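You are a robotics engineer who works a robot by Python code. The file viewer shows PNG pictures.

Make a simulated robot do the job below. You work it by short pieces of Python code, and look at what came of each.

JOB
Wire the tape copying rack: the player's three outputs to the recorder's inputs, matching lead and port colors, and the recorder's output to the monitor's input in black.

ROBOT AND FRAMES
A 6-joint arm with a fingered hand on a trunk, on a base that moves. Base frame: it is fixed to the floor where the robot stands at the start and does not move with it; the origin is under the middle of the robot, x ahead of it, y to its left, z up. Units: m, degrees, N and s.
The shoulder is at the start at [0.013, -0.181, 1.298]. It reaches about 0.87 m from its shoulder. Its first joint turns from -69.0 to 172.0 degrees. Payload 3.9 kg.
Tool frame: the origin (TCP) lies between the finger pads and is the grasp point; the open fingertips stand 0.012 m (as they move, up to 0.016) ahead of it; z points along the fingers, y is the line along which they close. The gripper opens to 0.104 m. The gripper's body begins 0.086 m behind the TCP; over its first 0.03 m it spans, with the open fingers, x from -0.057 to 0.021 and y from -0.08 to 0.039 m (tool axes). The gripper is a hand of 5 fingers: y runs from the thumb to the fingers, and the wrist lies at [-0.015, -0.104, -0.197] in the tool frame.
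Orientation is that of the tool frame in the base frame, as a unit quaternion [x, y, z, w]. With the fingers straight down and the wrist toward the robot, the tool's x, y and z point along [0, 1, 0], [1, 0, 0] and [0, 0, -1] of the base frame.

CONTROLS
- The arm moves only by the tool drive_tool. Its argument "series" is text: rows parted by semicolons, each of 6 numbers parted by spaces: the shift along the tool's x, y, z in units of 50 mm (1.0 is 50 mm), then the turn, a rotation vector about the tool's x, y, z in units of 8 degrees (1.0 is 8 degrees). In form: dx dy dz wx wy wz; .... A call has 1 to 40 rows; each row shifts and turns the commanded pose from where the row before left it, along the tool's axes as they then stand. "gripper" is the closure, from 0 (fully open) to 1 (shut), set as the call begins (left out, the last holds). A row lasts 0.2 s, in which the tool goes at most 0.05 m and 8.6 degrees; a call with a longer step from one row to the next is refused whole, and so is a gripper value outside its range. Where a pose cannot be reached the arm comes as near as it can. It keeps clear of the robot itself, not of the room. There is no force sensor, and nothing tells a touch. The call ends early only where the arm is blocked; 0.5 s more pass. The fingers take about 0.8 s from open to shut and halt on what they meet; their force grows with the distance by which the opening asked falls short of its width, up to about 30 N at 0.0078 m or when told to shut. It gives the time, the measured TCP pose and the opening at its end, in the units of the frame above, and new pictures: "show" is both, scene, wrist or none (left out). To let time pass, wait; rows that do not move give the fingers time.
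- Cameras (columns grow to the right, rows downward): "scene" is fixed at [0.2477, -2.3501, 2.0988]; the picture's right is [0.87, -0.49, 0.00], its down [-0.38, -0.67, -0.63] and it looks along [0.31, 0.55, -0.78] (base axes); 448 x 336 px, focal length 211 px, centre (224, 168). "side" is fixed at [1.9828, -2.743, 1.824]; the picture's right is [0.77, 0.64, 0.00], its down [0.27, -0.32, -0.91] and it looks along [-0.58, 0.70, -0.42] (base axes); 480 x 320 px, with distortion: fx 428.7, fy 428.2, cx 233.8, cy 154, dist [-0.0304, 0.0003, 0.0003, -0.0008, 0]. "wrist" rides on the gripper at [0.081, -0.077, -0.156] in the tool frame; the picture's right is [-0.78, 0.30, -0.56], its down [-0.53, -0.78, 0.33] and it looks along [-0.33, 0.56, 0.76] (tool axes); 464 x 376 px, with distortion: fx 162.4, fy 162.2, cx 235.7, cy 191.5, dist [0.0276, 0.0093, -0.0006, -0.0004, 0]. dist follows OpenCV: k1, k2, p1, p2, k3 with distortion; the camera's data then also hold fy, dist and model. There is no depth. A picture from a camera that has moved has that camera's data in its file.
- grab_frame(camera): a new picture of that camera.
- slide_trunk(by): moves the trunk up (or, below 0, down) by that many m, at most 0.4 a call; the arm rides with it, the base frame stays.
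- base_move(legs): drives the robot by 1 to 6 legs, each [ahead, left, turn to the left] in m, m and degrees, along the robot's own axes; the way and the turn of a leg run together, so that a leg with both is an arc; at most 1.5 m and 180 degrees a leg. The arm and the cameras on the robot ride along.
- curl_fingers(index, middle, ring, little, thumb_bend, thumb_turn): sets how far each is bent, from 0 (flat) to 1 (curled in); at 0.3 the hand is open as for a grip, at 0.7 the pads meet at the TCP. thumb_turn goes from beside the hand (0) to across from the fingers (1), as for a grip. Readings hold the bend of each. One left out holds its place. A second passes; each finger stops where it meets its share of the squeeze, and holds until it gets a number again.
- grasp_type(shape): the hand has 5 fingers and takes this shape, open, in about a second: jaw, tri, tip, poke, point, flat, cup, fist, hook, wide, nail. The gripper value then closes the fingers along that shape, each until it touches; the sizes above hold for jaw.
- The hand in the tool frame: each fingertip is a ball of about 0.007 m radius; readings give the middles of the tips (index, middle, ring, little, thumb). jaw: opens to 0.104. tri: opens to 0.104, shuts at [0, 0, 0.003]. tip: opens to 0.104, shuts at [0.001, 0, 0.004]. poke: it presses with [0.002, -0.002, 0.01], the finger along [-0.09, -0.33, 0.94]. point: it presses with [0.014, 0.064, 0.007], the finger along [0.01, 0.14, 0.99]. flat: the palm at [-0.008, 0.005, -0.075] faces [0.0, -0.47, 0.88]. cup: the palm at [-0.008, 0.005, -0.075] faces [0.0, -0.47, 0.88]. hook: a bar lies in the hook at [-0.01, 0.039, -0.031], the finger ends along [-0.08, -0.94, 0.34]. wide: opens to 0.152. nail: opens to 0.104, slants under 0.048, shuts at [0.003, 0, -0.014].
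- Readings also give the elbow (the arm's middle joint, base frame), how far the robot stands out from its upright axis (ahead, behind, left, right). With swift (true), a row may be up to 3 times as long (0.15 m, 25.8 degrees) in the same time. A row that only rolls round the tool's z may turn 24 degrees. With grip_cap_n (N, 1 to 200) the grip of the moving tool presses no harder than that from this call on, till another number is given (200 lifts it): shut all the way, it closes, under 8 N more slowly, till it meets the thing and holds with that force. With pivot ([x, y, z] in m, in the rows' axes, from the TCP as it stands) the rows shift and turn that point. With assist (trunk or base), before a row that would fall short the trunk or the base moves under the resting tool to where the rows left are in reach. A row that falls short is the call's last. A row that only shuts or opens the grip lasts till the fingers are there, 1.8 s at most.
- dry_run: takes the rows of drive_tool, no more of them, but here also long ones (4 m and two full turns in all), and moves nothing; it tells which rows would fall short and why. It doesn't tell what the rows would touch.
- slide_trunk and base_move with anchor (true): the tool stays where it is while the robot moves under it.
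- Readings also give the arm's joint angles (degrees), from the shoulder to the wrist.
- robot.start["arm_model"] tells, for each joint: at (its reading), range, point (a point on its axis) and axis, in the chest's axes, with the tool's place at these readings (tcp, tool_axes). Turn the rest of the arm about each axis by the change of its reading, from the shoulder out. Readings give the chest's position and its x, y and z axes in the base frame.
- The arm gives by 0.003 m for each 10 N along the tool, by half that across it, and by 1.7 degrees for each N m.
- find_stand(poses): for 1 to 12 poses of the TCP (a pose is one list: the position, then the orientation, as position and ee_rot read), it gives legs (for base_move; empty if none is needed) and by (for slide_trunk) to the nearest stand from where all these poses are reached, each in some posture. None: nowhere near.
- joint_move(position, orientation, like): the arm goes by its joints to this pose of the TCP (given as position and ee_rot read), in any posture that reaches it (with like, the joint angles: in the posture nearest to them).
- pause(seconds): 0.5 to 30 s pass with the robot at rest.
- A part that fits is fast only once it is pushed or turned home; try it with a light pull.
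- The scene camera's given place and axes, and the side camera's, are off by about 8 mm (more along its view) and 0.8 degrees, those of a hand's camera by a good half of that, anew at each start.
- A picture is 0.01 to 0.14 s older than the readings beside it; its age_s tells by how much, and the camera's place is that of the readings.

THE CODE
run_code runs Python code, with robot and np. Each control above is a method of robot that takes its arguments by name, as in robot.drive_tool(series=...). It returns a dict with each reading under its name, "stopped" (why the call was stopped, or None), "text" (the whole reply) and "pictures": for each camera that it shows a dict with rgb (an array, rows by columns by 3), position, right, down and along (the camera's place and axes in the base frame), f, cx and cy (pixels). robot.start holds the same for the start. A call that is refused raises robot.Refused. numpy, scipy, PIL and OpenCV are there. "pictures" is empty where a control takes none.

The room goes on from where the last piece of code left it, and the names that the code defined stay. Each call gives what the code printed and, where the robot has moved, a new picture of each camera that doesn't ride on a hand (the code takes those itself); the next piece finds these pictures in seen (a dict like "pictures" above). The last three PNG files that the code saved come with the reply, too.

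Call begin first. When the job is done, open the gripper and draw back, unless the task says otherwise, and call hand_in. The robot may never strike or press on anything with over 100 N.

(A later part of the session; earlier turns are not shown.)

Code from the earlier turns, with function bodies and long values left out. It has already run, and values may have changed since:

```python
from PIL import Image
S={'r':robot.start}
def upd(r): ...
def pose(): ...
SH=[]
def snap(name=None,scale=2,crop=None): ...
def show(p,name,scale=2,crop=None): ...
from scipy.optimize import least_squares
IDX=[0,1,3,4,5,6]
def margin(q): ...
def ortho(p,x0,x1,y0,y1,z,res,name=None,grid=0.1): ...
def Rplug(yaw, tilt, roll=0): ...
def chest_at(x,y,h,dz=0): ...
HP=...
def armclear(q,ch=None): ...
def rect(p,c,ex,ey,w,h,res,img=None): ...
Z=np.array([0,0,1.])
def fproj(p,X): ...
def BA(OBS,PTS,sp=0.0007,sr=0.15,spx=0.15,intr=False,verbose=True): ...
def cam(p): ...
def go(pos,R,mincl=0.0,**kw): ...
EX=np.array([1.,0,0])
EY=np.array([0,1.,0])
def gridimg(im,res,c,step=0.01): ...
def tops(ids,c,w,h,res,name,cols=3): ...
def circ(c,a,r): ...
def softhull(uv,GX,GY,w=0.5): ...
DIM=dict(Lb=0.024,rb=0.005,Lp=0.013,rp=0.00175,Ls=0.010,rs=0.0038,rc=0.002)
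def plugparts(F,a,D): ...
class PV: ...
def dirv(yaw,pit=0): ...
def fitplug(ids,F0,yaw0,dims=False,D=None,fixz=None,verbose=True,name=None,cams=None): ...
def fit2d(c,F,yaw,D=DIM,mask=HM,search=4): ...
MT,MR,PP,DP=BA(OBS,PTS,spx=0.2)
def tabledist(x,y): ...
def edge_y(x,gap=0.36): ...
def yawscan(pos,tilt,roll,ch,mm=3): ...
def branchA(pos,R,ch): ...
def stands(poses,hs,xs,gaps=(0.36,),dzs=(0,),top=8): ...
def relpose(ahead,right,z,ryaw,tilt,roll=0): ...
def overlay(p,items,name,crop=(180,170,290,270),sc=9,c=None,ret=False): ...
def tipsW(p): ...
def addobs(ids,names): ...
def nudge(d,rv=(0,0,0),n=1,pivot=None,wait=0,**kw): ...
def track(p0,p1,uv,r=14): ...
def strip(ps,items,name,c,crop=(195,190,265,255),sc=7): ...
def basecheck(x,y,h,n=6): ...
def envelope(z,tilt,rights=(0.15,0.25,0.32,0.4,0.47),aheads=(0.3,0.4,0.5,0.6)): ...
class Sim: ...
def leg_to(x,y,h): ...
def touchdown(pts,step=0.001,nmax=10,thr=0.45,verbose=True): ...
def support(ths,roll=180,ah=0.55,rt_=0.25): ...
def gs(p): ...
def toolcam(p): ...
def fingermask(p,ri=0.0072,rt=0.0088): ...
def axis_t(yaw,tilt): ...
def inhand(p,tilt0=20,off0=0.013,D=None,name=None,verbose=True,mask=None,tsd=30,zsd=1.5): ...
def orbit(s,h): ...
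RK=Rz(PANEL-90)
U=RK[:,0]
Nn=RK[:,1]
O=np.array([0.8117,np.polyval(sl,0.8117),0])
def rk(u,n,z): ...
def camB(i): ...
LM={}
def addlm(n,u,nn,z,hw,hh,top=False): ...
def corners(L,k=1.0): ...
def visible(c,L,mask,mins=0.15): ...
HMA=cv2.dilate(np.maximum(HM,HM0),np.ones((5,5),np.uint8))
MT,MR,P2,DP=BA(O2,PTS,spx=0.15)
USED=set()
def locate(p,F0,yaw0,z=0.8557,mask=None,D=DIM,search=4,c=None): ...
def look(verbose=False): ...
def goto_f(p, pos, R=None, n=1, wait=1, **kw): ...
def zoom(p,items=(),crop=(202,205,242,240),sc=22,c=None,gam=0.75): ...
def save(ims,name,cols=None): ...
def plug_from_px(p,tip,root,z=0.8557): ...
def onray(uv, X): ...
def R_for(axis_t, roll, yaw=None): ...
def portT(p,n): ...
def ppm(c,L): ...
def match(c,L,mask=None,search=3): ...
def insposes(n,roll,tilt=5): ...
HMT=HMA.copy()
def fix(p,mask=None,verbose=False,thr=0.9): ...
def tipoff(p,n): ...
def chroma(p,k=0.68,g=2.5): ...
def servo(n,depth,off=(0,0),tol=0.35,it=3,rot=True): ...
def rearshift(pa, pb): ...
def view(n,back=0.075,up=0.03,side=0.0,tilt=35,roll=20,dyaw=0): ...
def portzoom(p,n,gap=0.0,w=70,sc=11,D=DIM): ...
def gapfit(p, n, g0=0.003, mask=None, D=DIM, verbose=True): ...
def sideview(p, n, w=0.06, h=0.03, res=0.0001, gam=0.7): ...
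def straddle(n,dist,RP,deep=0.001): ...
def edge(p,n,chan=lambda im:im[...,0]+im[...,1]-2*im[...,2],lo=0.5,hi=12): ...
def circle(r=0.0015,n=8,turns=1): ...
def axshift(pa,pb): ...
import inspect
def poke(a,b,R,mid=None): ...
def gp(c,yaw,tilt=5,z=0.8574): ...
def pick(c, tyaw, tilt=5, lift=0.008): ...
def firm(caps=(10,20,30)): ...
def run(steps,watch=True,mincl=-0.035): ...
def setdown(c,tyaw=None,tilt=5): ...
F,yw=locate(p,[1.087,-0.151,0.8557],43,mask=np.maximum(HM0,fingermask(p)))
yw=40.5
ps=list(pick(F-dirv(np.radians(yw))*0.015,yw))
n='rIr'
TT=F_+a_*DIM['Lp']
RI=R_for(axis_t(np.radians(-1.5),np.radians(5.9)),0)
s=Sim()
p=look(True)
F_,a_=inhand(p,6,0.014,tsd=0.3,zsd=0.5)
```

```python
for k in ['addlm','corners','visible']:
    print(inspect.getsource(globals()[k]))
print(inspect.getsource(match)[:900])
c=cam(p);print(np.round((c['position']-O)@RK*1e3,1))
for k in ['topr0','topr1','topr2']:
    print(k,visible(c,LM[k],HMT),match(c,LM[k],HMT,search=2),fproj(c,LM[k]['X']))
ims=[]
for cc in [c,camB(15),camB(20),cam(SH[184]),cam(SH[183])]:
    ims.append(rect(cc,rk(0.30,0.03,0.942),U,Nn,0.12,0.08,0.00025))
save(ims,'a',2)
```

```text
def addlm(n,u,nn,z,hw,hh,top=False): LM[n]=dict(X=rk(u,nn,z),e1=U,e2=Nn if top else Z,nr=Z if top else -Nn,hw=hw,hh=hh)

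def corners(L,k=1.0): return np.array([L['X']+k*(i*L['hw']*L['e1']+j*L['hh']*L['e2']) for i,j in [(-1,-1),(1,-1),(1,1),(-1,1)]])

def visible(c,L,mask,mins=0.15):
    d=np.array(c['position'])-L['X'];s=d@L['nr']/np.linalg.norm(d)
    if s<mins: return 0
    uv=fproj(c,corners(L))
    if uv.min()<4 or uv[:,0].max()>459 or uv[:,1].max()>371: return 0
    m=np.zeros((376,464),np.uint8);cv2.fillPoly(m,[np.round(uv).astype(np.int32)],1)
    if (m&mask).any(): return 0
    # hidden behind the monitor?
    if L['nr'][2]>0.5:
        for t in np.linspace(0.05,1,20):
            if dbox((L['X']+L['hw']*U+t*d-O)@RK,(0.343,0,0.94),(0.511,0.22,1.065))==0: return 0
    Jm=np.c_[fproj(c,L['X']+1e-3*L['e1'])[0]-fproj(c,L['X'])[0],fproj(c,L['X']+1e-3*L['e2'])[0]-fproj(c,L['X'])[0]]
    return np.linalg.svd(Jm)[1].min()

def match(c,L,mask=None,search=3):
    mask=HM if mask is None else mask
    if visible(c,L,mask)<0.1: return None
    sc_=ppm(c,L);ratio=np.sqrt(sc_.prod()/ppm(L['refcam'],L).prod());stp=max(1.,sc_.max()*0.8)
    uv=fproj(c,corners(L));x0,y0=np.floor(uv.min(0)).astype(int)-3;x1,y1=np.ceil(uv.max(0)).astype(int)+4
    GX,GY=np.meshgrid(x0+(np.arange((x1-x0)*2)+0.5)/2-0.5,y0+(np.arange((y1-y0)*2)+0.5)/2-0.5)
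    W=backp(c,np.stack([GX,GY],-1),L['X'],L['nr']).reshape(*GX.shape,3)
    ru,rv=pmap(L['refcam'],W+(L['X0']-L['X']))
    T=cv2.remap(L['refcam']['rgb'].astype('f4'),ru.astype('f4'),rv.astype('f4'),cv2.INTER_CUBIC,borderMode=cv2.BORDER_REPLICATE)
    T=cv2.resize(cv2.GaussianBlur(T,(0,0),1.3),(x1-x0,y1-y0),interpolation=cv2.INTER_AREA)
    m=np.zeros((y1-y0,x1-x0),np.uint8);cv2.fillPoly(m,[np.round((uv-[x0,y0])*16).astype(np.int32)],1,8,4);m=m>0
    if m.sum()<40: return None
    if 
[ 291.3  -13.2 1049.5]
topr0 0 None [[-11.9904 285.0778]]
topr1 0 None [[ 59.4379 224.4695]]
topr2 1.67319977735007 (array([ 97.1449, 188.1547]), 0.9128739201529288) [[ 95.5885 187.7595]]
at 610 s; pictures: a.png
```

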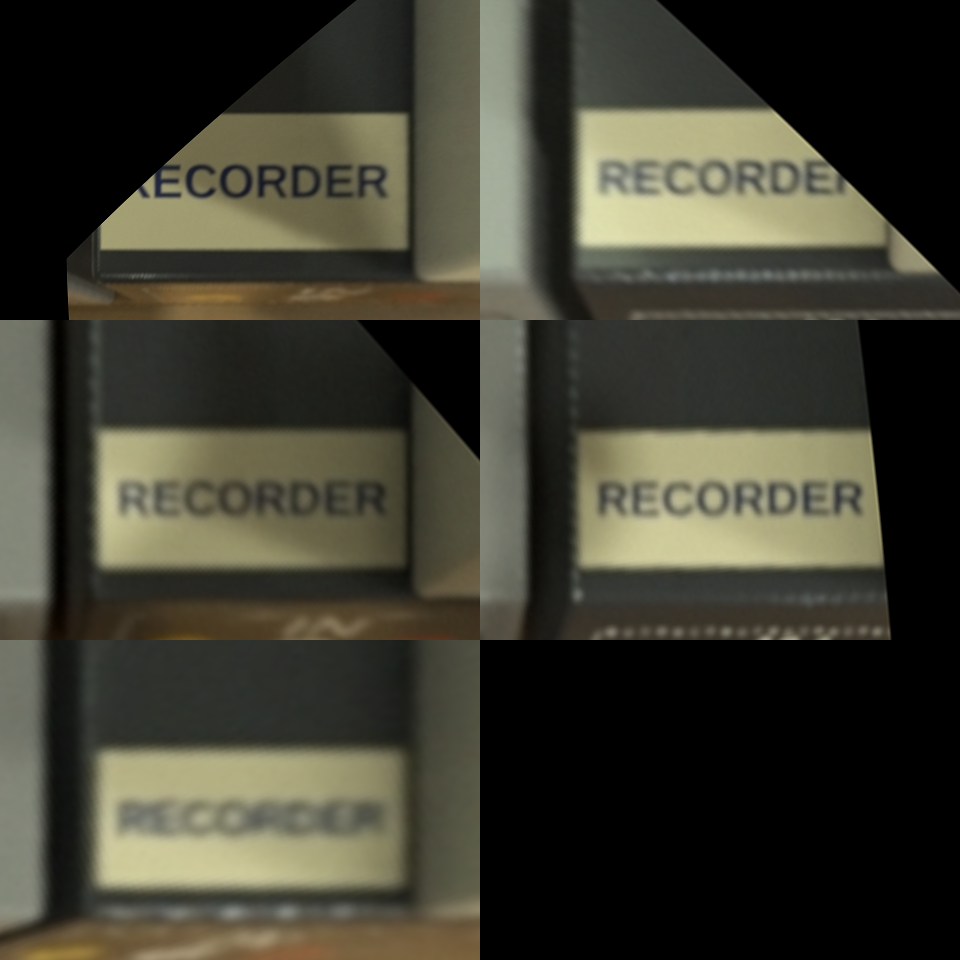

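```python
ref=SH[184]['fix']
NEW={}
def newlm(name,u,nn,z,hw,hh,refcam,top=True):
    X=rk(u,nn,z);NEW[name]=dict(X=X.copy(),X0=X.copy(),e1=U,e2=Nn if top else Z,nr=Z if top else -Nn,hw=hw,hh=hh,refcam=refcam,ref=refcam['id'])
c20=camB(20)
for j,u in enumerate([0.277,0.291,0.305,0.319,0.331]): newlm('lt%d'%j,u,0.0255,0.942,0.0085,0.0075,ref if j<4 else c20)
newlm('lc0',0.268,0.041,0.942,0.007,0.008,ref);newlm('lc1',0.268,0.010,0.942,0.007,0.007,ref)
cands=[i for i in range(len(SH)) if i in DP or SH[i].get('nfix',0)>=6]
cams={i:(camB(i) if i in DP else SH[i]['fix']) for i in cands}
obs={k:[] for k in NEW}
for i,c in cams.items():
    for k,L in NEW.items():
        if visible(c,L,HMA)<0.28: continue
        f=match(c,L,HMA,search=2)
        if f is not None and f[1]>0.85: obs[k].append((i,f[0],f[1]))
for k,L in NEW.items():
    o=obs[k]
    def res(x): return np.concatenate([fproj(cams[i],L['X0']+x*1e-3)[0]-uv for i,uv,_ in o])
    s_=least_squares(res,np.zeros(3),loss='soft_l1',f_scale=0.2)
    print(k,len(o),[i for i,_,_ in o],np.round(s_.x@RK,2),'rms',np.sqrt(np.mean(res(s_.x)**2)).round(2),'sd',np.sqrt(np.diag(np.linalg.inv(s_.jac.T@s_.jac))).round(2)*0.15)
    L['dx']=s_.x*1e-3
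```

```text
lt0 86 [9, 10, 11, 12, 13, 14, 15, 16, 17, 19, 20, 25, 90, 94, 113, 114, 115, 116, 117, 118, 119, 120, 121, 122, 123, 124, 125, 126, 127, 128, 129, 130, 131, 132, 133, 134, 135, 136, 137, 138, 139, 140, 141, 142, 143, 144, 145, 146, 147, 148, 149, 150, 151, 152, 153, 154, 155, 156, 157, 158, 159, 160, 161, 162, 163, 164, 165, 166, 167, 168, 169, 170, 171, 172, 173, 174, 175, 176, 177, 178, 179, 181, 183, 184, 185, 186] [ 0.07 -0.22  0.22] rms 0.12 sd [0.0465 0.024  0.0375]
lt1 86 [9, 10, 11, 12, 13, 14, 15, 16, 17, 19, 20, 25, 90, 94, 113, 114, 115, 116, 117, 118, 119, 120, 121, 122, 123, 124, 125, 126, 127, 128, 129, 130, 131, 132, 133, 134, 135, 136, 137, 138, 139, 140, 141, 142, 143, 144, 145, 146, 147, 148, 149, 150, 151, 152, 153, 154, 155, 156, 157, 158, 159, 160, 161, 162, 163, 164, 165, 166, 167, 168, 169, 170, 171, 172, 173, 174, 175, 176, 177, 178, 179, 181, 183, 184, 185, 186] [-0.02 -0.23  0.26] rms 0.12 sd [0.0465 0.0255 0.0375]
lt2 86 [9, 10, 11, 12, 13, 14, 15, 16, 17, 19, 20, 25, 90, 94, 113, 114, 115, 116, 117, 118, 119, 120, 121, 122, 123, 124, 125, 126, 127, 128, 129, 130, 131, 132, 133, 134, 135, 136, 137, 138, 139, 140, 141, 142, 143, 144, 145, 146, 147, 148, 149, 150, 151, 152, 153, 154, 155, 156, 157, 158, 159, 160, 161, 162, 163, 164, 165, 166, 167, 168, 169, 170, 171, 172, 173, 174, 175, 176, 177, 178, 179, 181, 183, 184, 185, 186] [-0.13 -0.27  0.32] rms 0.12 sd [0.048  0.0255 0.0375]
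lt3 82 [9, 11, 12, 13, 14, 16, 17, 19, 20, 90, 94, 113, 114, 115, 116, 117, 118, 119, 120, 121, 122, 123, 124, 125, 126, 127, 128, 129, 130, 131, 132, 133, 134, 135, 136, 137, 138, 139, 140, 141, 142, 143, 144, 145, 146, 148, 149, 150, 151, 152, 153, 154, 155, 156, 157, 158, 159, 160, 161, 162, 163, 164, 165, 166, 167, 168, 169, 170, 171, 172, 173, 174, 175, 176, 177, 178, 179, 181, 183, 184, 185, 186] [-0.09 -0.33  0.34] rms 0.14 sd [0.057  0.027  0.0405]
lt4 77 [11, 12, 14, 16, 17, 19, 20, 94, 113, 114, 115, 116, 117, 118, 119, 120, 121, 122, 123, 124, 125, 126, 127, 128, 129, 130, 131, 132, 133, 134, 135, 136, 137, 139, 140, 141, 142, 143, 144, 145, 146, 148, 149, 150, 151, 152, 153, 154, 155, 156, 157, 158, 159, 160, 161, 162, 163, 164, 165, 166, 167, 168, 169, 170, 171, 172, 173, 174, 175, 176, 177, 178, 179, 181, 183, 185, 186] [-0.07 -0.26  0.44] rms 0.14 sd [0.0765 0.0285 0.048 ]
lc0 84 [9, 11, 12, 13, 14, 15, 16, 17, 19, 20, 25, 94, 113, 114, 115, 116, 117, 118, 119, 120, 121, 122, 123, 124, 125, 126, 127, 128, 129, 130, 131, 132, 133, 134, 135, 136, 137, 138, 139, 140, 141, 142, 143, 144, 145, 146, 147, 148, 149, 150, 151, 152, 153, 154, 155, 156, 157, 158, 159, 160, 161, 162, 163, 164, 165, 166, 167, 168, 169, 170, 171, 172, 173, 174, 175, 176, 177, 178, 179, 181, 183, 184, 185, 186] [-0.41 -0.07  0.18] rms 0.16 sd [0.0555 0.0255 0.042 ]
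lc1 86 [9, 10, 11, 12, 13, 14, 15, 16, 17, 19, 20, 25, 90, 94, 113, 114, 115, 116, 117, 118, 119, 120, 121, 122, 123, 124, 125, 126, 127, 128, 129, 130, 131, 132, 133, 134, 135, 136, 137, 138, 139, 140, 141, 142, 143, 144, 145, 146, 147, 148, 149, 150, 151, 152, 153, 154, 155, 156, 157, 158, 159, 160, 161, 162, 163, 164, 165, 166, 167, 168, 169, 170, 171, 172, 173, 174, 175, 176, 177, 178, 179, 181, 183, 184, 185, 186] [-0.44  0.04  0.09] rms 0.19 sd [0.054  0.0285 0.0435]
at 610 s; pictures: none, as the robot has not moved
```

```python
for k,L in NEW.items():
    L['X']=L['X0']+L['dx'];LM[k]=L
newlm('lc2',0.337,0.041,0.942,0.0062,0.008,c20);newlm('lc3',0.337,0.010,0.942,0.0062,0.007,c20)
for k in ('lc2','lc3'):
    NEW[k]['X']=NEW[k]['X0']+NEW['lt4']['dx'];LM[k]=NEW[k]
c=cam(p)
for k in NEW: print(k,round(visible(c,LM[k],HMT),2),match(c,LM[k],HMT,search=2),fproj(c,LM[k]['X']))
fix(p,verbose=True);print(tipoff(p,n))
# hand protrusion, with the tool square to the robot's heading
bx_,by_,h_=S['r']['robot x, y, heading'];f_=dirv(np.radians(h_))
for tl in (6,8):
    Rq=Rplug(h_,tl,0);go(PP[n]-Nn*0.055-Rq@TT,Rq,-0.03);upd(robot.pause(seconds=0.5))
    pq,Rq=pose();bx_,by_,h_=S['r']['robot x, y, heading']
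    print(tl,'support beyond TCP',round(S['r']['stands out'][0]-(pq-[bx_,by_,0])@f_,4),'pin tip beyond TCP',round((Rq@TT)@f_,4))
```

```text
lt0 0 None [[ -1.4373 283.7542]]
lt1 0 None [[ 39.8526 245.7475]]
lt2 1.96 (array([ 71.9988, 217.0864]), 0.9435265974137512) [[ 69.8069 217.1291]]
lt3 1.72 (array([ 95.0628, 194.287 ]), 0.9760844288972087) [[ 93.3487 194.0914]]
lt4 1.54 (array([110.9675, 177.7562]), 0.9235891668911167) [[109.5785 177.4622]]
lc0 0 None [[-131.8797  312.3294]]
lc1 0 None [[ 22.739  325.7433]]
lc2 1.51 (array([ 89.6054, 155.4498]), 0.9741860317419095) [[ 87.2354 155.6512]]
lc3 1.43 (array([144.2598, 182.3773]), 0.9209768750285825) [[143.0641 183.0567]]
fix 230 6 dp [-0.3  0.6  0.2] [-0.    0.04  0.  ] med px 0.19
[  0.2 -50.8   2.1]
6 support beyond TCP 0.0167 pin tip beyond TCP 0.0291
8 support beyond TCP 0.0131 pin tip beyond TCP 0.0286
at 613 s; pictures: scene, side
```

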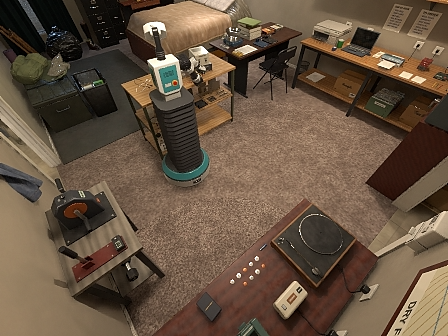

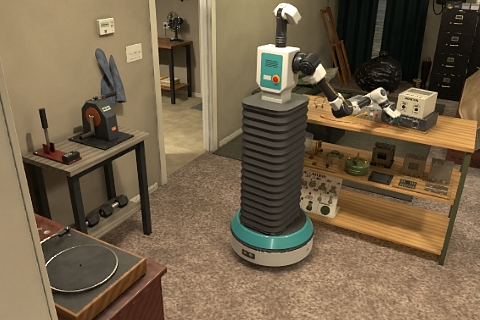

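```python
RI=R_for(axis_t(np.radians(-2.5),np.radians(6.5)),0);TT=np.array([0.0305,-0.003,-0.0096])
go(PP[n]-Nn*0.04-RI@TT,RI,-0.03);p=look(True);print(tipoff(p,n))
def avgshots(k=4):
    ps=[snap() for _ in range(k)];q=dict(ps[-1]);q['rgb']=np.round(np.mean([x['rgb'].astype(float) for x in ps],0)).astype('u1');return q
F_,a_=inhand(p,6,0.014,tsd=0.3,zsd=0.5)
def chan(p,k):
    q=dict(p);q['rgb']=np.dstack([p['rgb'][...,k]]*3);return q
F2,a2=inhand(chan(p,1),6,0.014,tsd=0.3,zsd=0.5)
save([zoom(p,[(F_,a_)],crop=(208,200,258,238),sc=12),zoom(p,[],crop=(208,200,258,238),sc=12)],'a');show(p,'b',2)
```

```text
fix 231 6 dp [-1.1  1.5  2. ] [-0.01  0.07 -0.05] med px 0.38
[ -1.8 -39.9   1.8]
231 along 14.5 y -0.9 out 1.3 yaw -4.2 tilt 6.1 sd [0.2 0.2 0.4 0.3 0.3] rms 9.2 tip [ 0.0313 -0.004  -0.0102]
231 along 14.4 y -0.8 out 1.6 yaw -4.2 tilt 6.1 sd [0.2 0.2 0.4 0.3 0.3] rms 9.4 tip [ 0.0312 -0.0039 -0.0099]
at 615 s; pictures: scene, side, a.png, b.png
```

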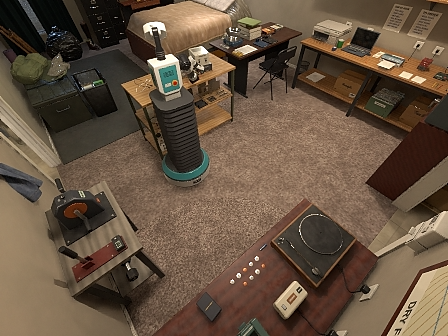

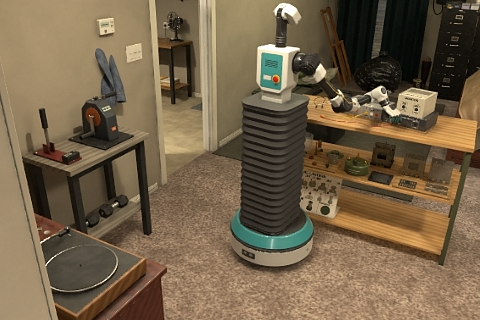

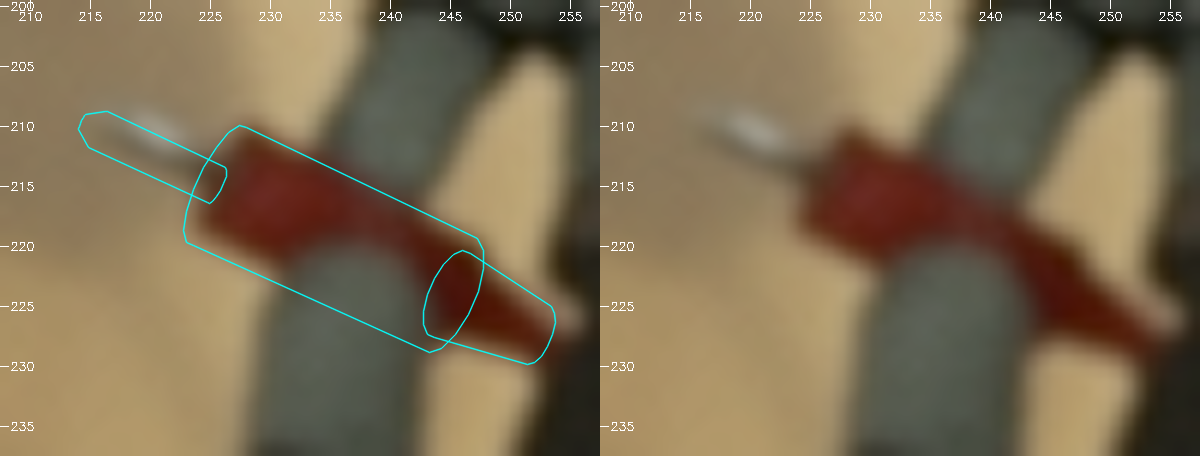

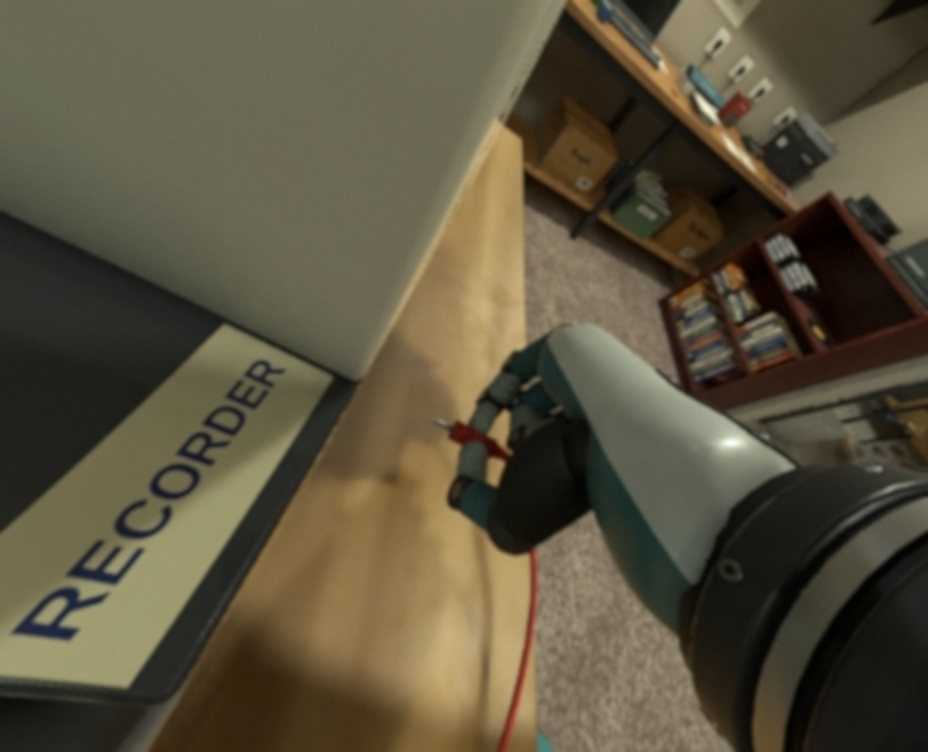

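```python
TT=np.array([0.0308,-0.0034,-0.0096]);RI=R_for(axis_t(np.radians(-3),np.radians(6.5)),0)
def resid(p):
    c=p['fix']
    for k,L in LM.items():
        f=match(c,L,HMT,search=1)
        if f is not None: print('  ',k,np.round(f[0],1),np.round(f[0]-fproj(c,L['X'])[0],2),round(f[1],3))
resid(p)
for d in (-0.036,-0.032,-0.028,-0.024):
    goto_f(p,PP[n]+Nn*d-RI@TT,RI,n=2);p=look(True);print(tipoff(p,n))
resid(p);show(p,'b',2)
```

```text
topr2 [118.1 199. ] [ 0.03 -0.09] 0.92
   lt1 [ 73.  257.1] [-0.98  0.82] 0.944
   lt2 [ 97.3 228.3] [-0.21  0.02] 0.956
   lt3 [116.5 205.1] [ 0.02 -0.14] 0.981
   lt4 [129.8 188.2] [-0.   -0.29] 0.893
   lc1 [ 65.8 331.4] [-0.01  0.92] 0.964
   lc2 [109.4 166.8] [ 0.73 -1.52] 0.966
   lc3 [160.7 191. ] [ 0.47 -1.35] 0.888
fix 232 6 dp [-0.3 -0.1 -0.7] [-0.03  0.   -0.04] med px 0.32
[  0.8 -35.9  -1.4]
fix 233 7 dp [-0.6 -0.1  0.2] [-0.    0.01 -0.01] med px 0.47
[  0.5 -32.   -0.5]
fix 234 8 dp [-0.   0.6  0.4] [-0.02 -0.    0.  ] med px 0.34
[ -0.4 -28.3   0.8]
fix 235 9 dp [ 1.2 -0.   1.1] [ 0.01 -0.   -0.05] med px 0.25
[ -0.  -23.9   0.1]
   topr1 [118.9 251.9] [-2.05 -0.02] 0.964
   topr2 [144.3 214. ] [-0.1  0.1] 0.977
   lt0 [ 83.8 309.8] [-0.05 -0.  ] 0.934
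   lt1 [108.7 272.9] [ 0.15 -0.11] 0.949
   lt2 [127.9 243.9] [ 0.25 -0.17] 0.962
   lt3 [143.4 220.2] [0.1  0.03] 0.987
   lt4 [154.2 202.9] [-0.14  0.19] 0.926
   lc2 [134.8 182.5] [ 0.75 -0.8 ] 0.942
   lc3 [181.7 205.3] [-0.52 -0.04] 0.99
at 620 s; pictures: scene, side, b.png
```

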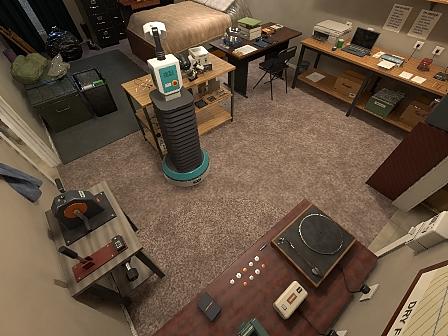

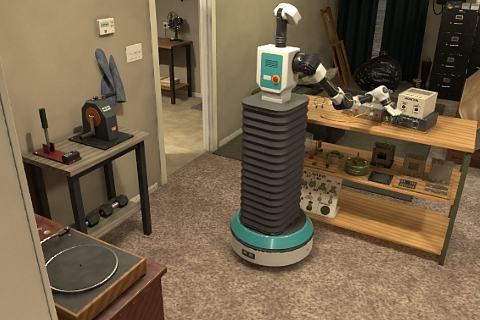

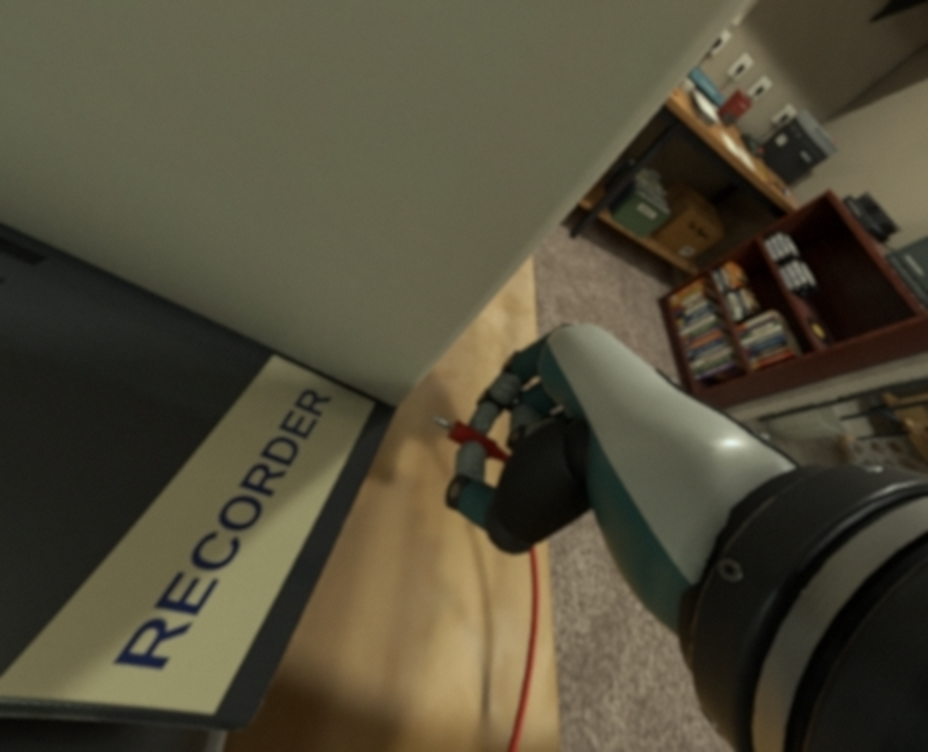

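```python
OLDLM={k:LM.pop(k) for k in ['topr0','topr1','topr2','lc0','lc1','lc2','lc3']}
for i in range(231,236): fix(SH[i],verbose=True);print(tipoff(SH[i],n))
p=SH[235]
F_,a_=inhand(p,6,0.014,tsd=0.3,zsd=0.5)
p=servo(n,-0.012)
save([zoom(SH[235],[(F_,a_)],crop=(208,200,258,238),sc=12),zoom(p,[(F_,a_)],crop=(208,200,258,238),sc=12)],'a');show(p,'b',2)
```

```text
fix 231 3 dp [-0.5  2.   0. ] [-0.02 -0.02  0.02] med px 0.08
[ -1.7 -39.   -0.1]
fix 232 3 dp [-0.2  0.1 -0.8] [-0.03 -0.03  0.03] med px 0.09
[  0.9 -35.7  -1.5]
fix 233 3 dp [-0.6  0.   0. ] [-0.   -0.02  0.02] med px 0.09
[  0.5 -31.9  -0.7]
fix 234 4 dp [0.  0.7 0.2] [-0.01 -0.02  0.02] med px 0.10
[ -0.4 -28.2   0.6]
fix 235 5 dp [1.3 0.  1.1] [ 0.02 -0.03 -0.02] med px 0.15
[ -0.  -23.8   0.1]
235 along 14.6 y -0.3 out 1.3 yaw -1.1 tilt 6.1 sd [0.2 0.2 0.4 0.4 0.3] rms 7.8 tip [ 0.0313 -0.0024 -0.0097]
  servo 236 5 [ -0.1 -12.6   0.1]
at 622 s; pictures: scene, side, a.png, b.png
```

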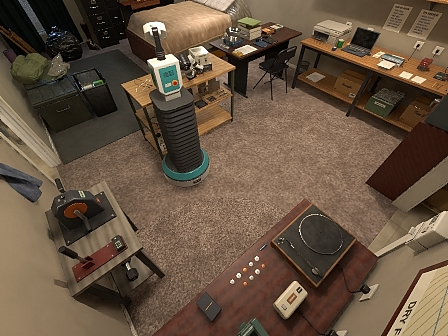

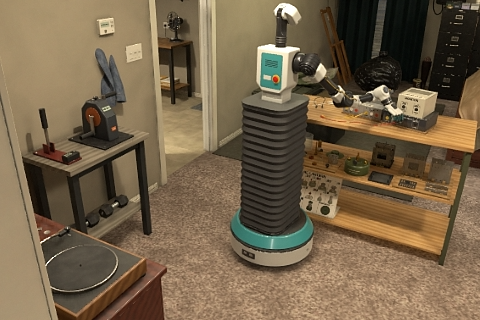

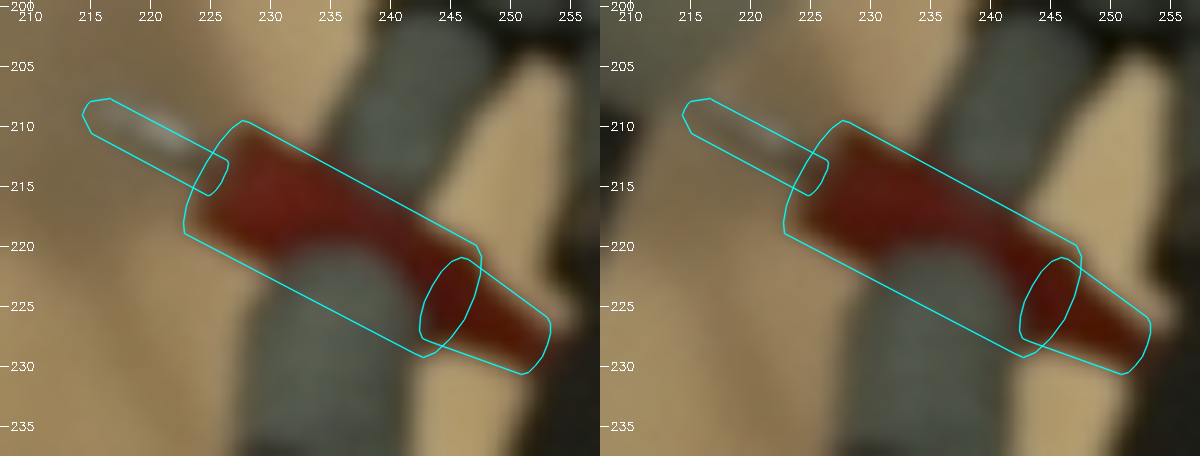

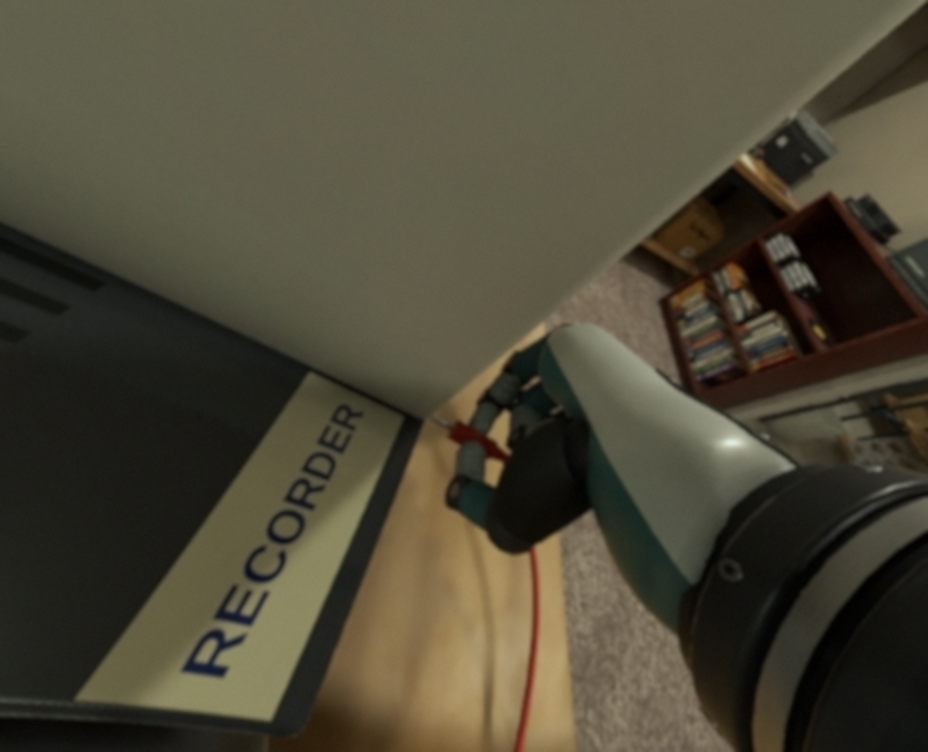

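```python
TT=np.array([0.031,-0.0026,-0.0096]);RI=R_for(axis_t(np.radians(-1.5),np.radians(6.5)),0)
p0=servo(n,-0.003)
INS=dict(p0=p0,cmd=tipoff(p0,n)[1])
def shift(pa,pb): return np.round(track(pa,pb,[[247,226]],5)[0],1)
def push(k=1,step=0.002,wig=False,maxlag=3.0):
    for i in range(k):
        nudge(Nn*step,wait=1);INS['cmd']+=step*1e3
        if wig: circle()
        p=look();t=tipoff(p,n);lag=INS['cmd']-t[1]
        print(p['id'],p['nfix'],'cmd %.1f'%INS['cmd'],'tip',t,'lag %.1f'%lag,'plug shift px',shift(INS['p0'],p),gs(p)[0])
        if lag>maxlag or S['r'].get('stopped'): break
    return p
p=push(6,maxlag=1.8)
save([zoom(q,crop=(208,195,268,245),sc=10) for q in (p0,p)],'a')
```

```text
servo 237 5 [-0.3 -2.8 -0. ]
238 5 cmd -0.8 tip [-0.3 -1.  -0.1] lag 0.2 plug shift px [-0.2 -0.1] gap 19.6
239 5 cmd 1.2 tip [0.4 0.7 0. ] lag 0.5 plug shift px [ 0.1 -0.1] gap 19.6
240 5 cmd 3.2 tip [0.5 3.4 0.6] lag -0.2 plug shift px [ 0.7 -0.4] gap 19.1
241 5 cmd 5.2 tip [0.5 4.4 0.3] lag 0.8 plug shift px [ 0.5 -0.5] gap 19.1
242 5 cmd 7.2 tip [ 1.   5.4 -0.5] lag 1.8 plug shift px [ 0.6 -0.7] gap 19.9
243 5 cmd 9.2 tip [ 0.9  8.2 -0.1] lag 1.0 plug shift px [ 0.9 -0.7] gap 19.9
at 629 s; pictures: scene, side, a.png
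```

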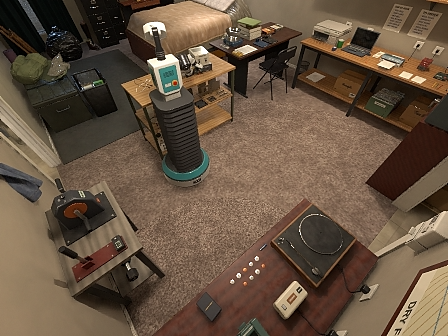

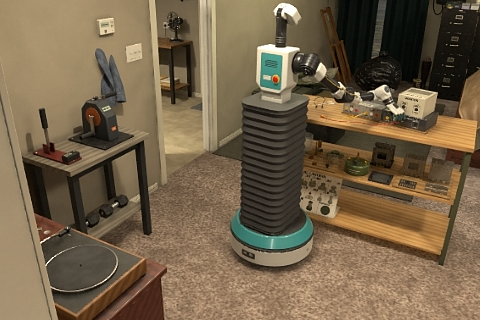

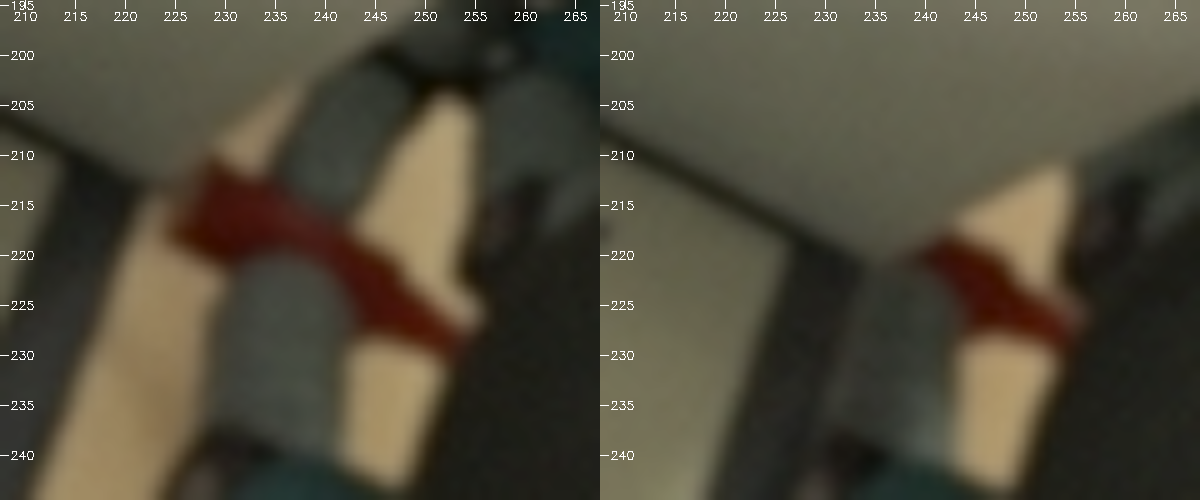

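```python
nudge(-U*0.0007,U*2.0,n=2,pivot=TT-[0.006,0,0.0006],wait=1)
p=look();print(tipoff(p,n),shift(p0,p))
p=push(4,wig=True,maxlag=5.0)
save([zoom(q,crop=(208,195,268,245),sc=10) for q in (p0,p)],'a')
```

```text
[0.7 8.1 0.5] [ 1.  -0.7]
245 5 cmd 11.2 tip [0.6 9.2 0.5] lag 2.0 plug shift px [ 1.5 -0.6] gap 19.5
246 5 cmd 13.2 tip [ 0.4 10.2  0.7] lag 3.0 plug shift px [ 1.  -0.4] gap 20.3
247 5 cmd 15.2 tip [ 0.4 11.3  0.6] lag 3.9 plug shift px [ 1.2 -0.4] gap 20.3
248 5 cmd 17.2 tip [ 0.1 14.   0.9] lag 3.2 plug shift px [ 1.3 -0.2] gap 20.3
at 644 s; pictures: scene, side, a.png
```

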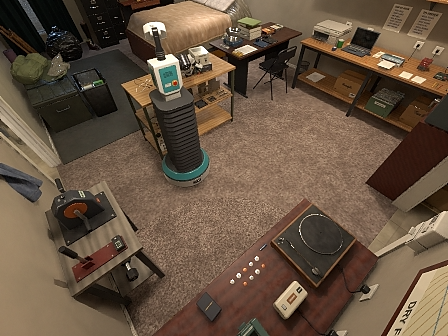

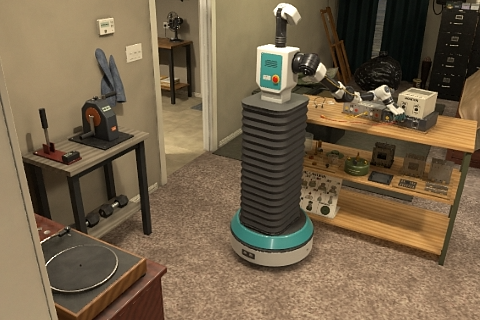

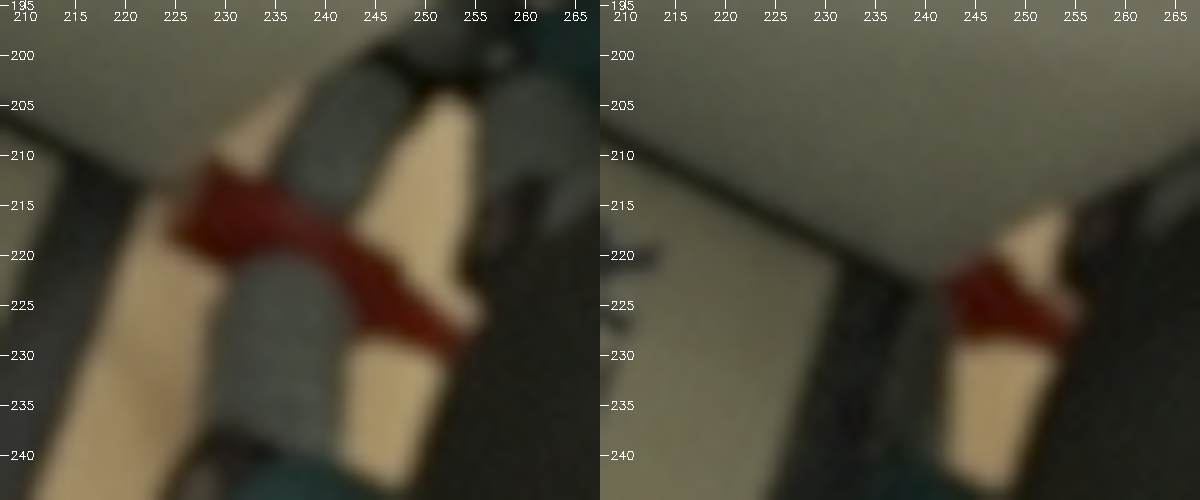

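```python
p=push(1,wig=True,maxlag=5.0)
p=push(1,step=0.0015,wig=False,maxlag=5.0)
```

```text
249 5 cmd 19.2 tip [ 0.  15.3  0.9] lag 3.9 plug shift px [ 1.1 -0.1] gap 20.4
250 5 cmd 20.7 tip [ 0.1 15.5  0.9] lag 5.2 plug shift px [ 1.2 -0.2] gap 20.4
at 648 s; pictures: scene, side
```

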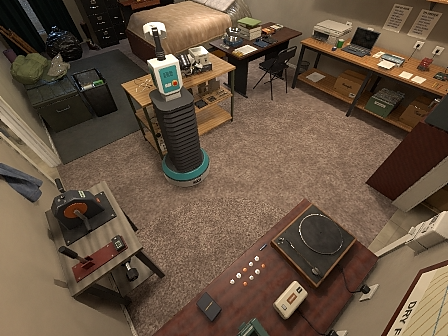

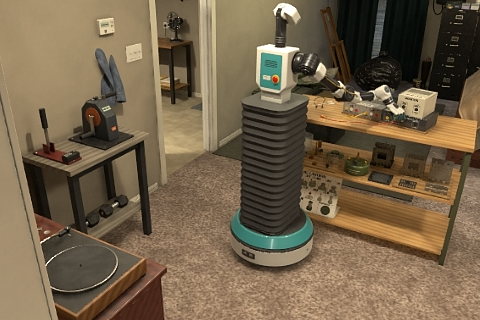

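```python
def release(lag=0.0045,up=None):
    nudge(-Nn*lag,n=2,wait=1);p=look();print('eased',tipoff(p,n))
    upd(robot.drive_tool(series='0 0 0 0 0 0',gripper=0.8));p1=snap()
    R=p['fR'];z=-R[:,2];z=z-Nn*(z@Nn);z/=np.linalg.norm(z)
    nudge(z*0.022-Nn*0.004,n=4,wait=1);USED.add(n)
    return p1
release()
nudge(-Nn*0.03,n=2)
va=view(n,0.06,0.035,0,28,0)
vb=view(n,0.08,0.02,0.02,35,40)
save([sideview(v,n) for v in (va,vb) if v is not None],'a',1);show(vb or va,'b',2)
```

```text
eased [-0.  15.2  1.1]
fix 253 18 dp [-0.4  0.4  0.5] [ 0.09 -0.08 -0.16] med px 0.10
fix 254 17 dp [ 0.   0.6 -0.7] [ 0.17 -0.14 -0.03] med px 0.15
at 658 s; pictures: scene, side, a.png, b.png
```

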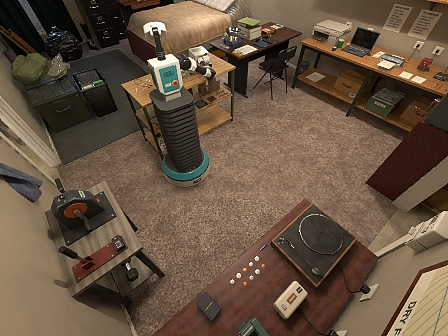

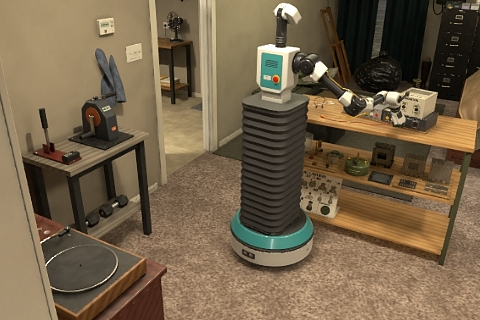

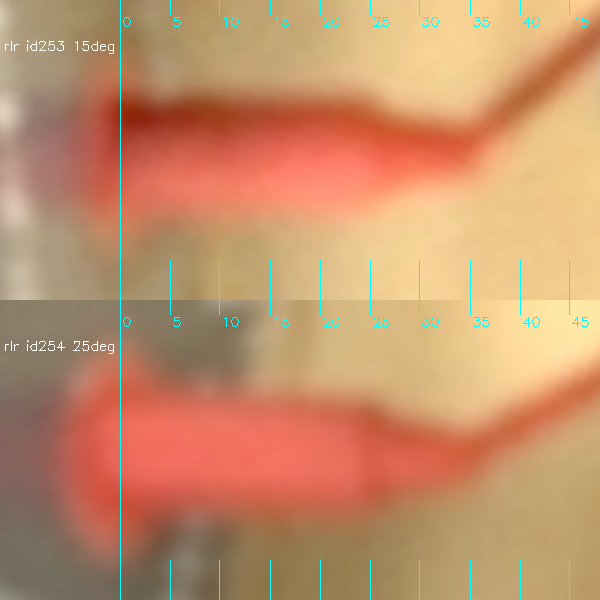

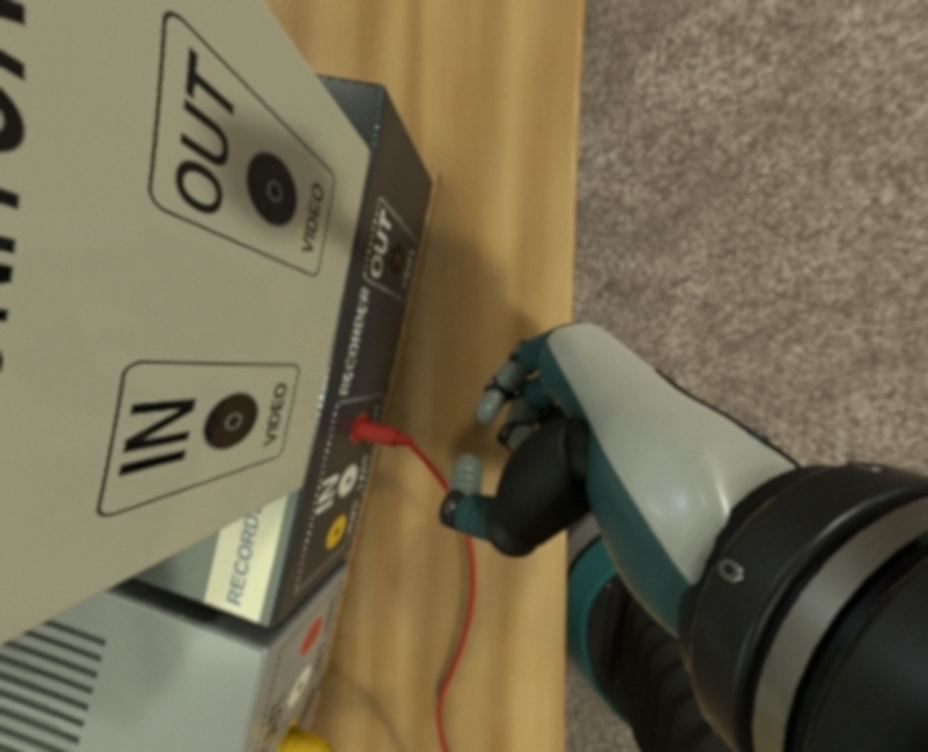

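```python
s=Sim();s.arm(*gp([1.10,-0.2],100,15,z=0.98)).arm(*gp([0.95,-0.17],130,5,z=1.0)).base(0.50,-0.69,100)
if s.ok: run(s.steps,watch=False)
p=look(True);show(p,'b',2);ortho(p['fix'],0.4,1.25,-0.36,0.26,0.853,0.0008,'a',0.05);
```

```text
arm m 19 cl 0.032 [  9  33 105  -2 -96  87] tcp [ 1.1   -0.198  0.965] base [ 0.64  -0.667 92.7  ] gap 0.354 ahead/right [0.45 0.48]
arm m 16 cl 0.08 [ 19   7 108 -19 -99  46] tcp [ 0.95  -0.171  0.985] base [ 0.64  -0.667 92.7  ] gap 0.354 ahead/right [0.48 0.33]
base m 16 cl 0.078 [ 19   7 108 -19 -99  46] tcp [ 0.745 -0.158  0.985] base [  0.5   -0.69 100.  ] gap 0.354 ahead/right [0.48 0.33]
arm 660.1 [1.0999, -0.1978, 0.9645] [0.6402, -0.6667, 92.7] gap 36.8 [  9  33   0 106  -2 -97  88]
arm 662.2 [0.9494, -0.1708, 0.9868] [0.6402, -0.6666, 92.7] gap 36.8 [  20    7    0  109  -20 -100   45]
base 663.8 [0.7475, -0.1595, 0.9841] [0.4961, -0.6914, 100.0] gap 36.8 [  20    7    0  109  -20 -100   45]
fix 258 3 dp [ 0.1 -1.2 -0.2] [-0.03 -0.02 -0.02] med px 0.06
at 664 s; pictures: scene, side, b.png, a.png
```

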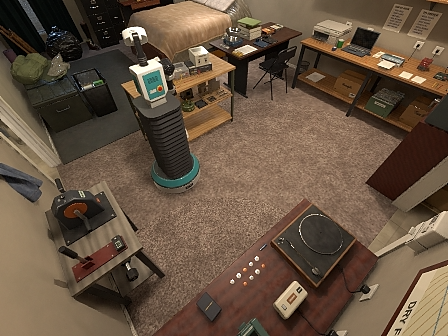

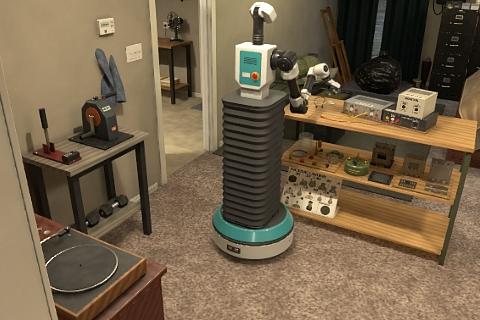

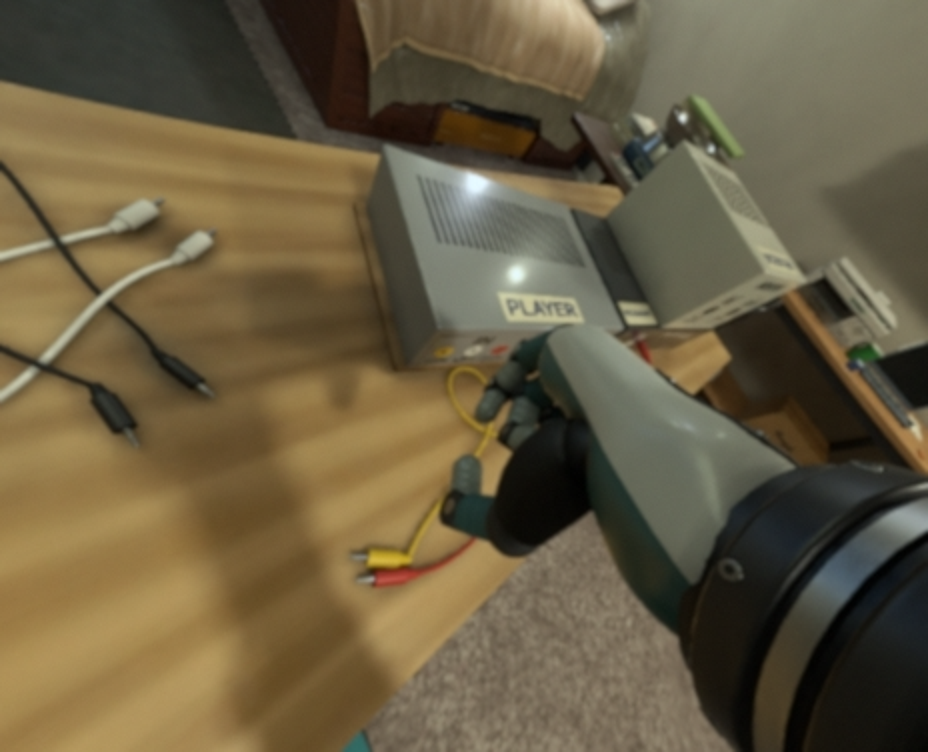

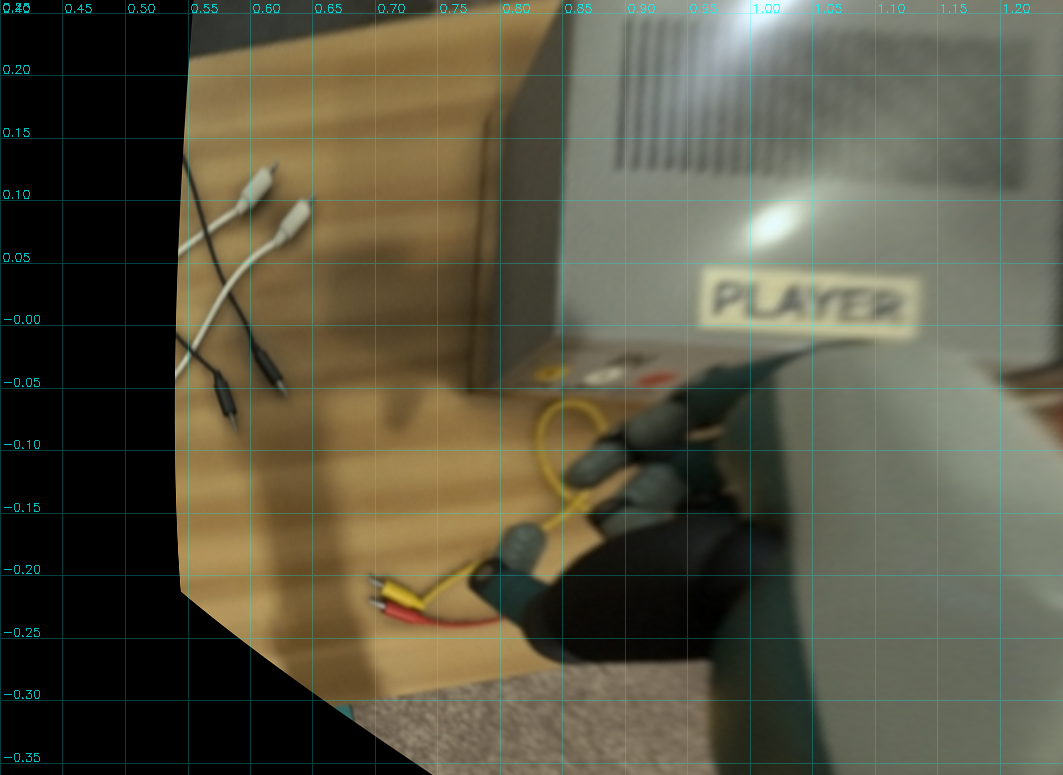

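```python
def leftx(y,gap=0.36): return 0.42-0.169*(y+0.345)-gap/np.cos(np.radians(9.6))
def stands2(poses,cands,dzs=(0,),top=8):
    out=[]
    for dz in dzs:
        for bx,by,h in cands:
            ch=chest_at(bx,by,h,dz);qs=[]
            for p_,R_ in poses:
                q=branchA(p_,R_,ch)
                if q is None: break
                qs.append(q)
            if len(qs)<len(poses): continue
            m=min(min(margin(q),abs(q[5])-15,(q[3]-15)) for q in qs);out.append((round(m),int(h),round(float(bx),3),round(float(by),3),dz,[np.round(q[IDX]).astype(int).tolist() for q in qs],round(float(min(armclear(q,ch)[-4:].min() for q in qs)),3)))
    out.sort(key=lambda t:-t[0])
    for o in out[:top]: print(o)
    return out
C=[(leftx(y),y,h) for y in np.arange(-0.35,0.15,0.05) for h in range(10,80,10)]
o=stands2([gp([0.655,0.066],45)],C,top=14)
im=gridimg(rect(p['fix'],[0.62,0.04,0.8557],EX,EY,0.22,0.26,0.0003),0.0003,[0.62,0.04],0.02);Image.fromarray(im).save('a.png')
```

```text
(33, 40, -0.02, 0.1, 0, [[22, 16, 71, -21, -82, 83]], 0.081)
(32, 40, -0.012, 0.05, 0, [[26, 10, 66, -27, -83, 84]], 0.083)
(29, 70, -0.012, 0.05, 0, [[-27, 61, 97, 25, -86, 132]], 0.128)
(28, 50, 0.013, -0.1, 0, [[33, 5, 56, -33, -86, 96]], 0.095)
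(28, 30, -0.02, 0.1, 0, [[31, 5, 59, -31, -76, 79]], 0.092)
(27, 60, 0.03, -0.2, 0, [[39, 7, 45, -32, -88, 105]], 0.111)
(27, 50, 0.005, -0.05, 0, [[27, 10, 65, -28, -88, 93]], 0.084)
(27, 40, -0.003, -0.0, 0, [[30, 4, 60, -32, -82, 87]], 0.09)
(27, 50, -0.02, 0.1, 0, [[9, 29, 81, -8, -88, 93]], 0.086)
(27, 60, -0.02, 0.1, 0, [[-10, 47, 91, 10, -88, 111]], 0.126)
(26, 50, -0.003, -0.0, 0, [[21, 16, 72, -22, -89, 91]], 0.079)
(26, 50, -0.012, 0.05, 0, [[15, 22, 77, -15, -89, 91]], 0.079)
(24, 70, 0.039, -0.25, 0, [[38, 13, 46, -26, -91, 109]], 0.113)
(24, 50, 0.022, -0.15, 0, [[40, 1, 44, -37, -84, 100]], 0.113)
at 664 s; pictures: a.png
```

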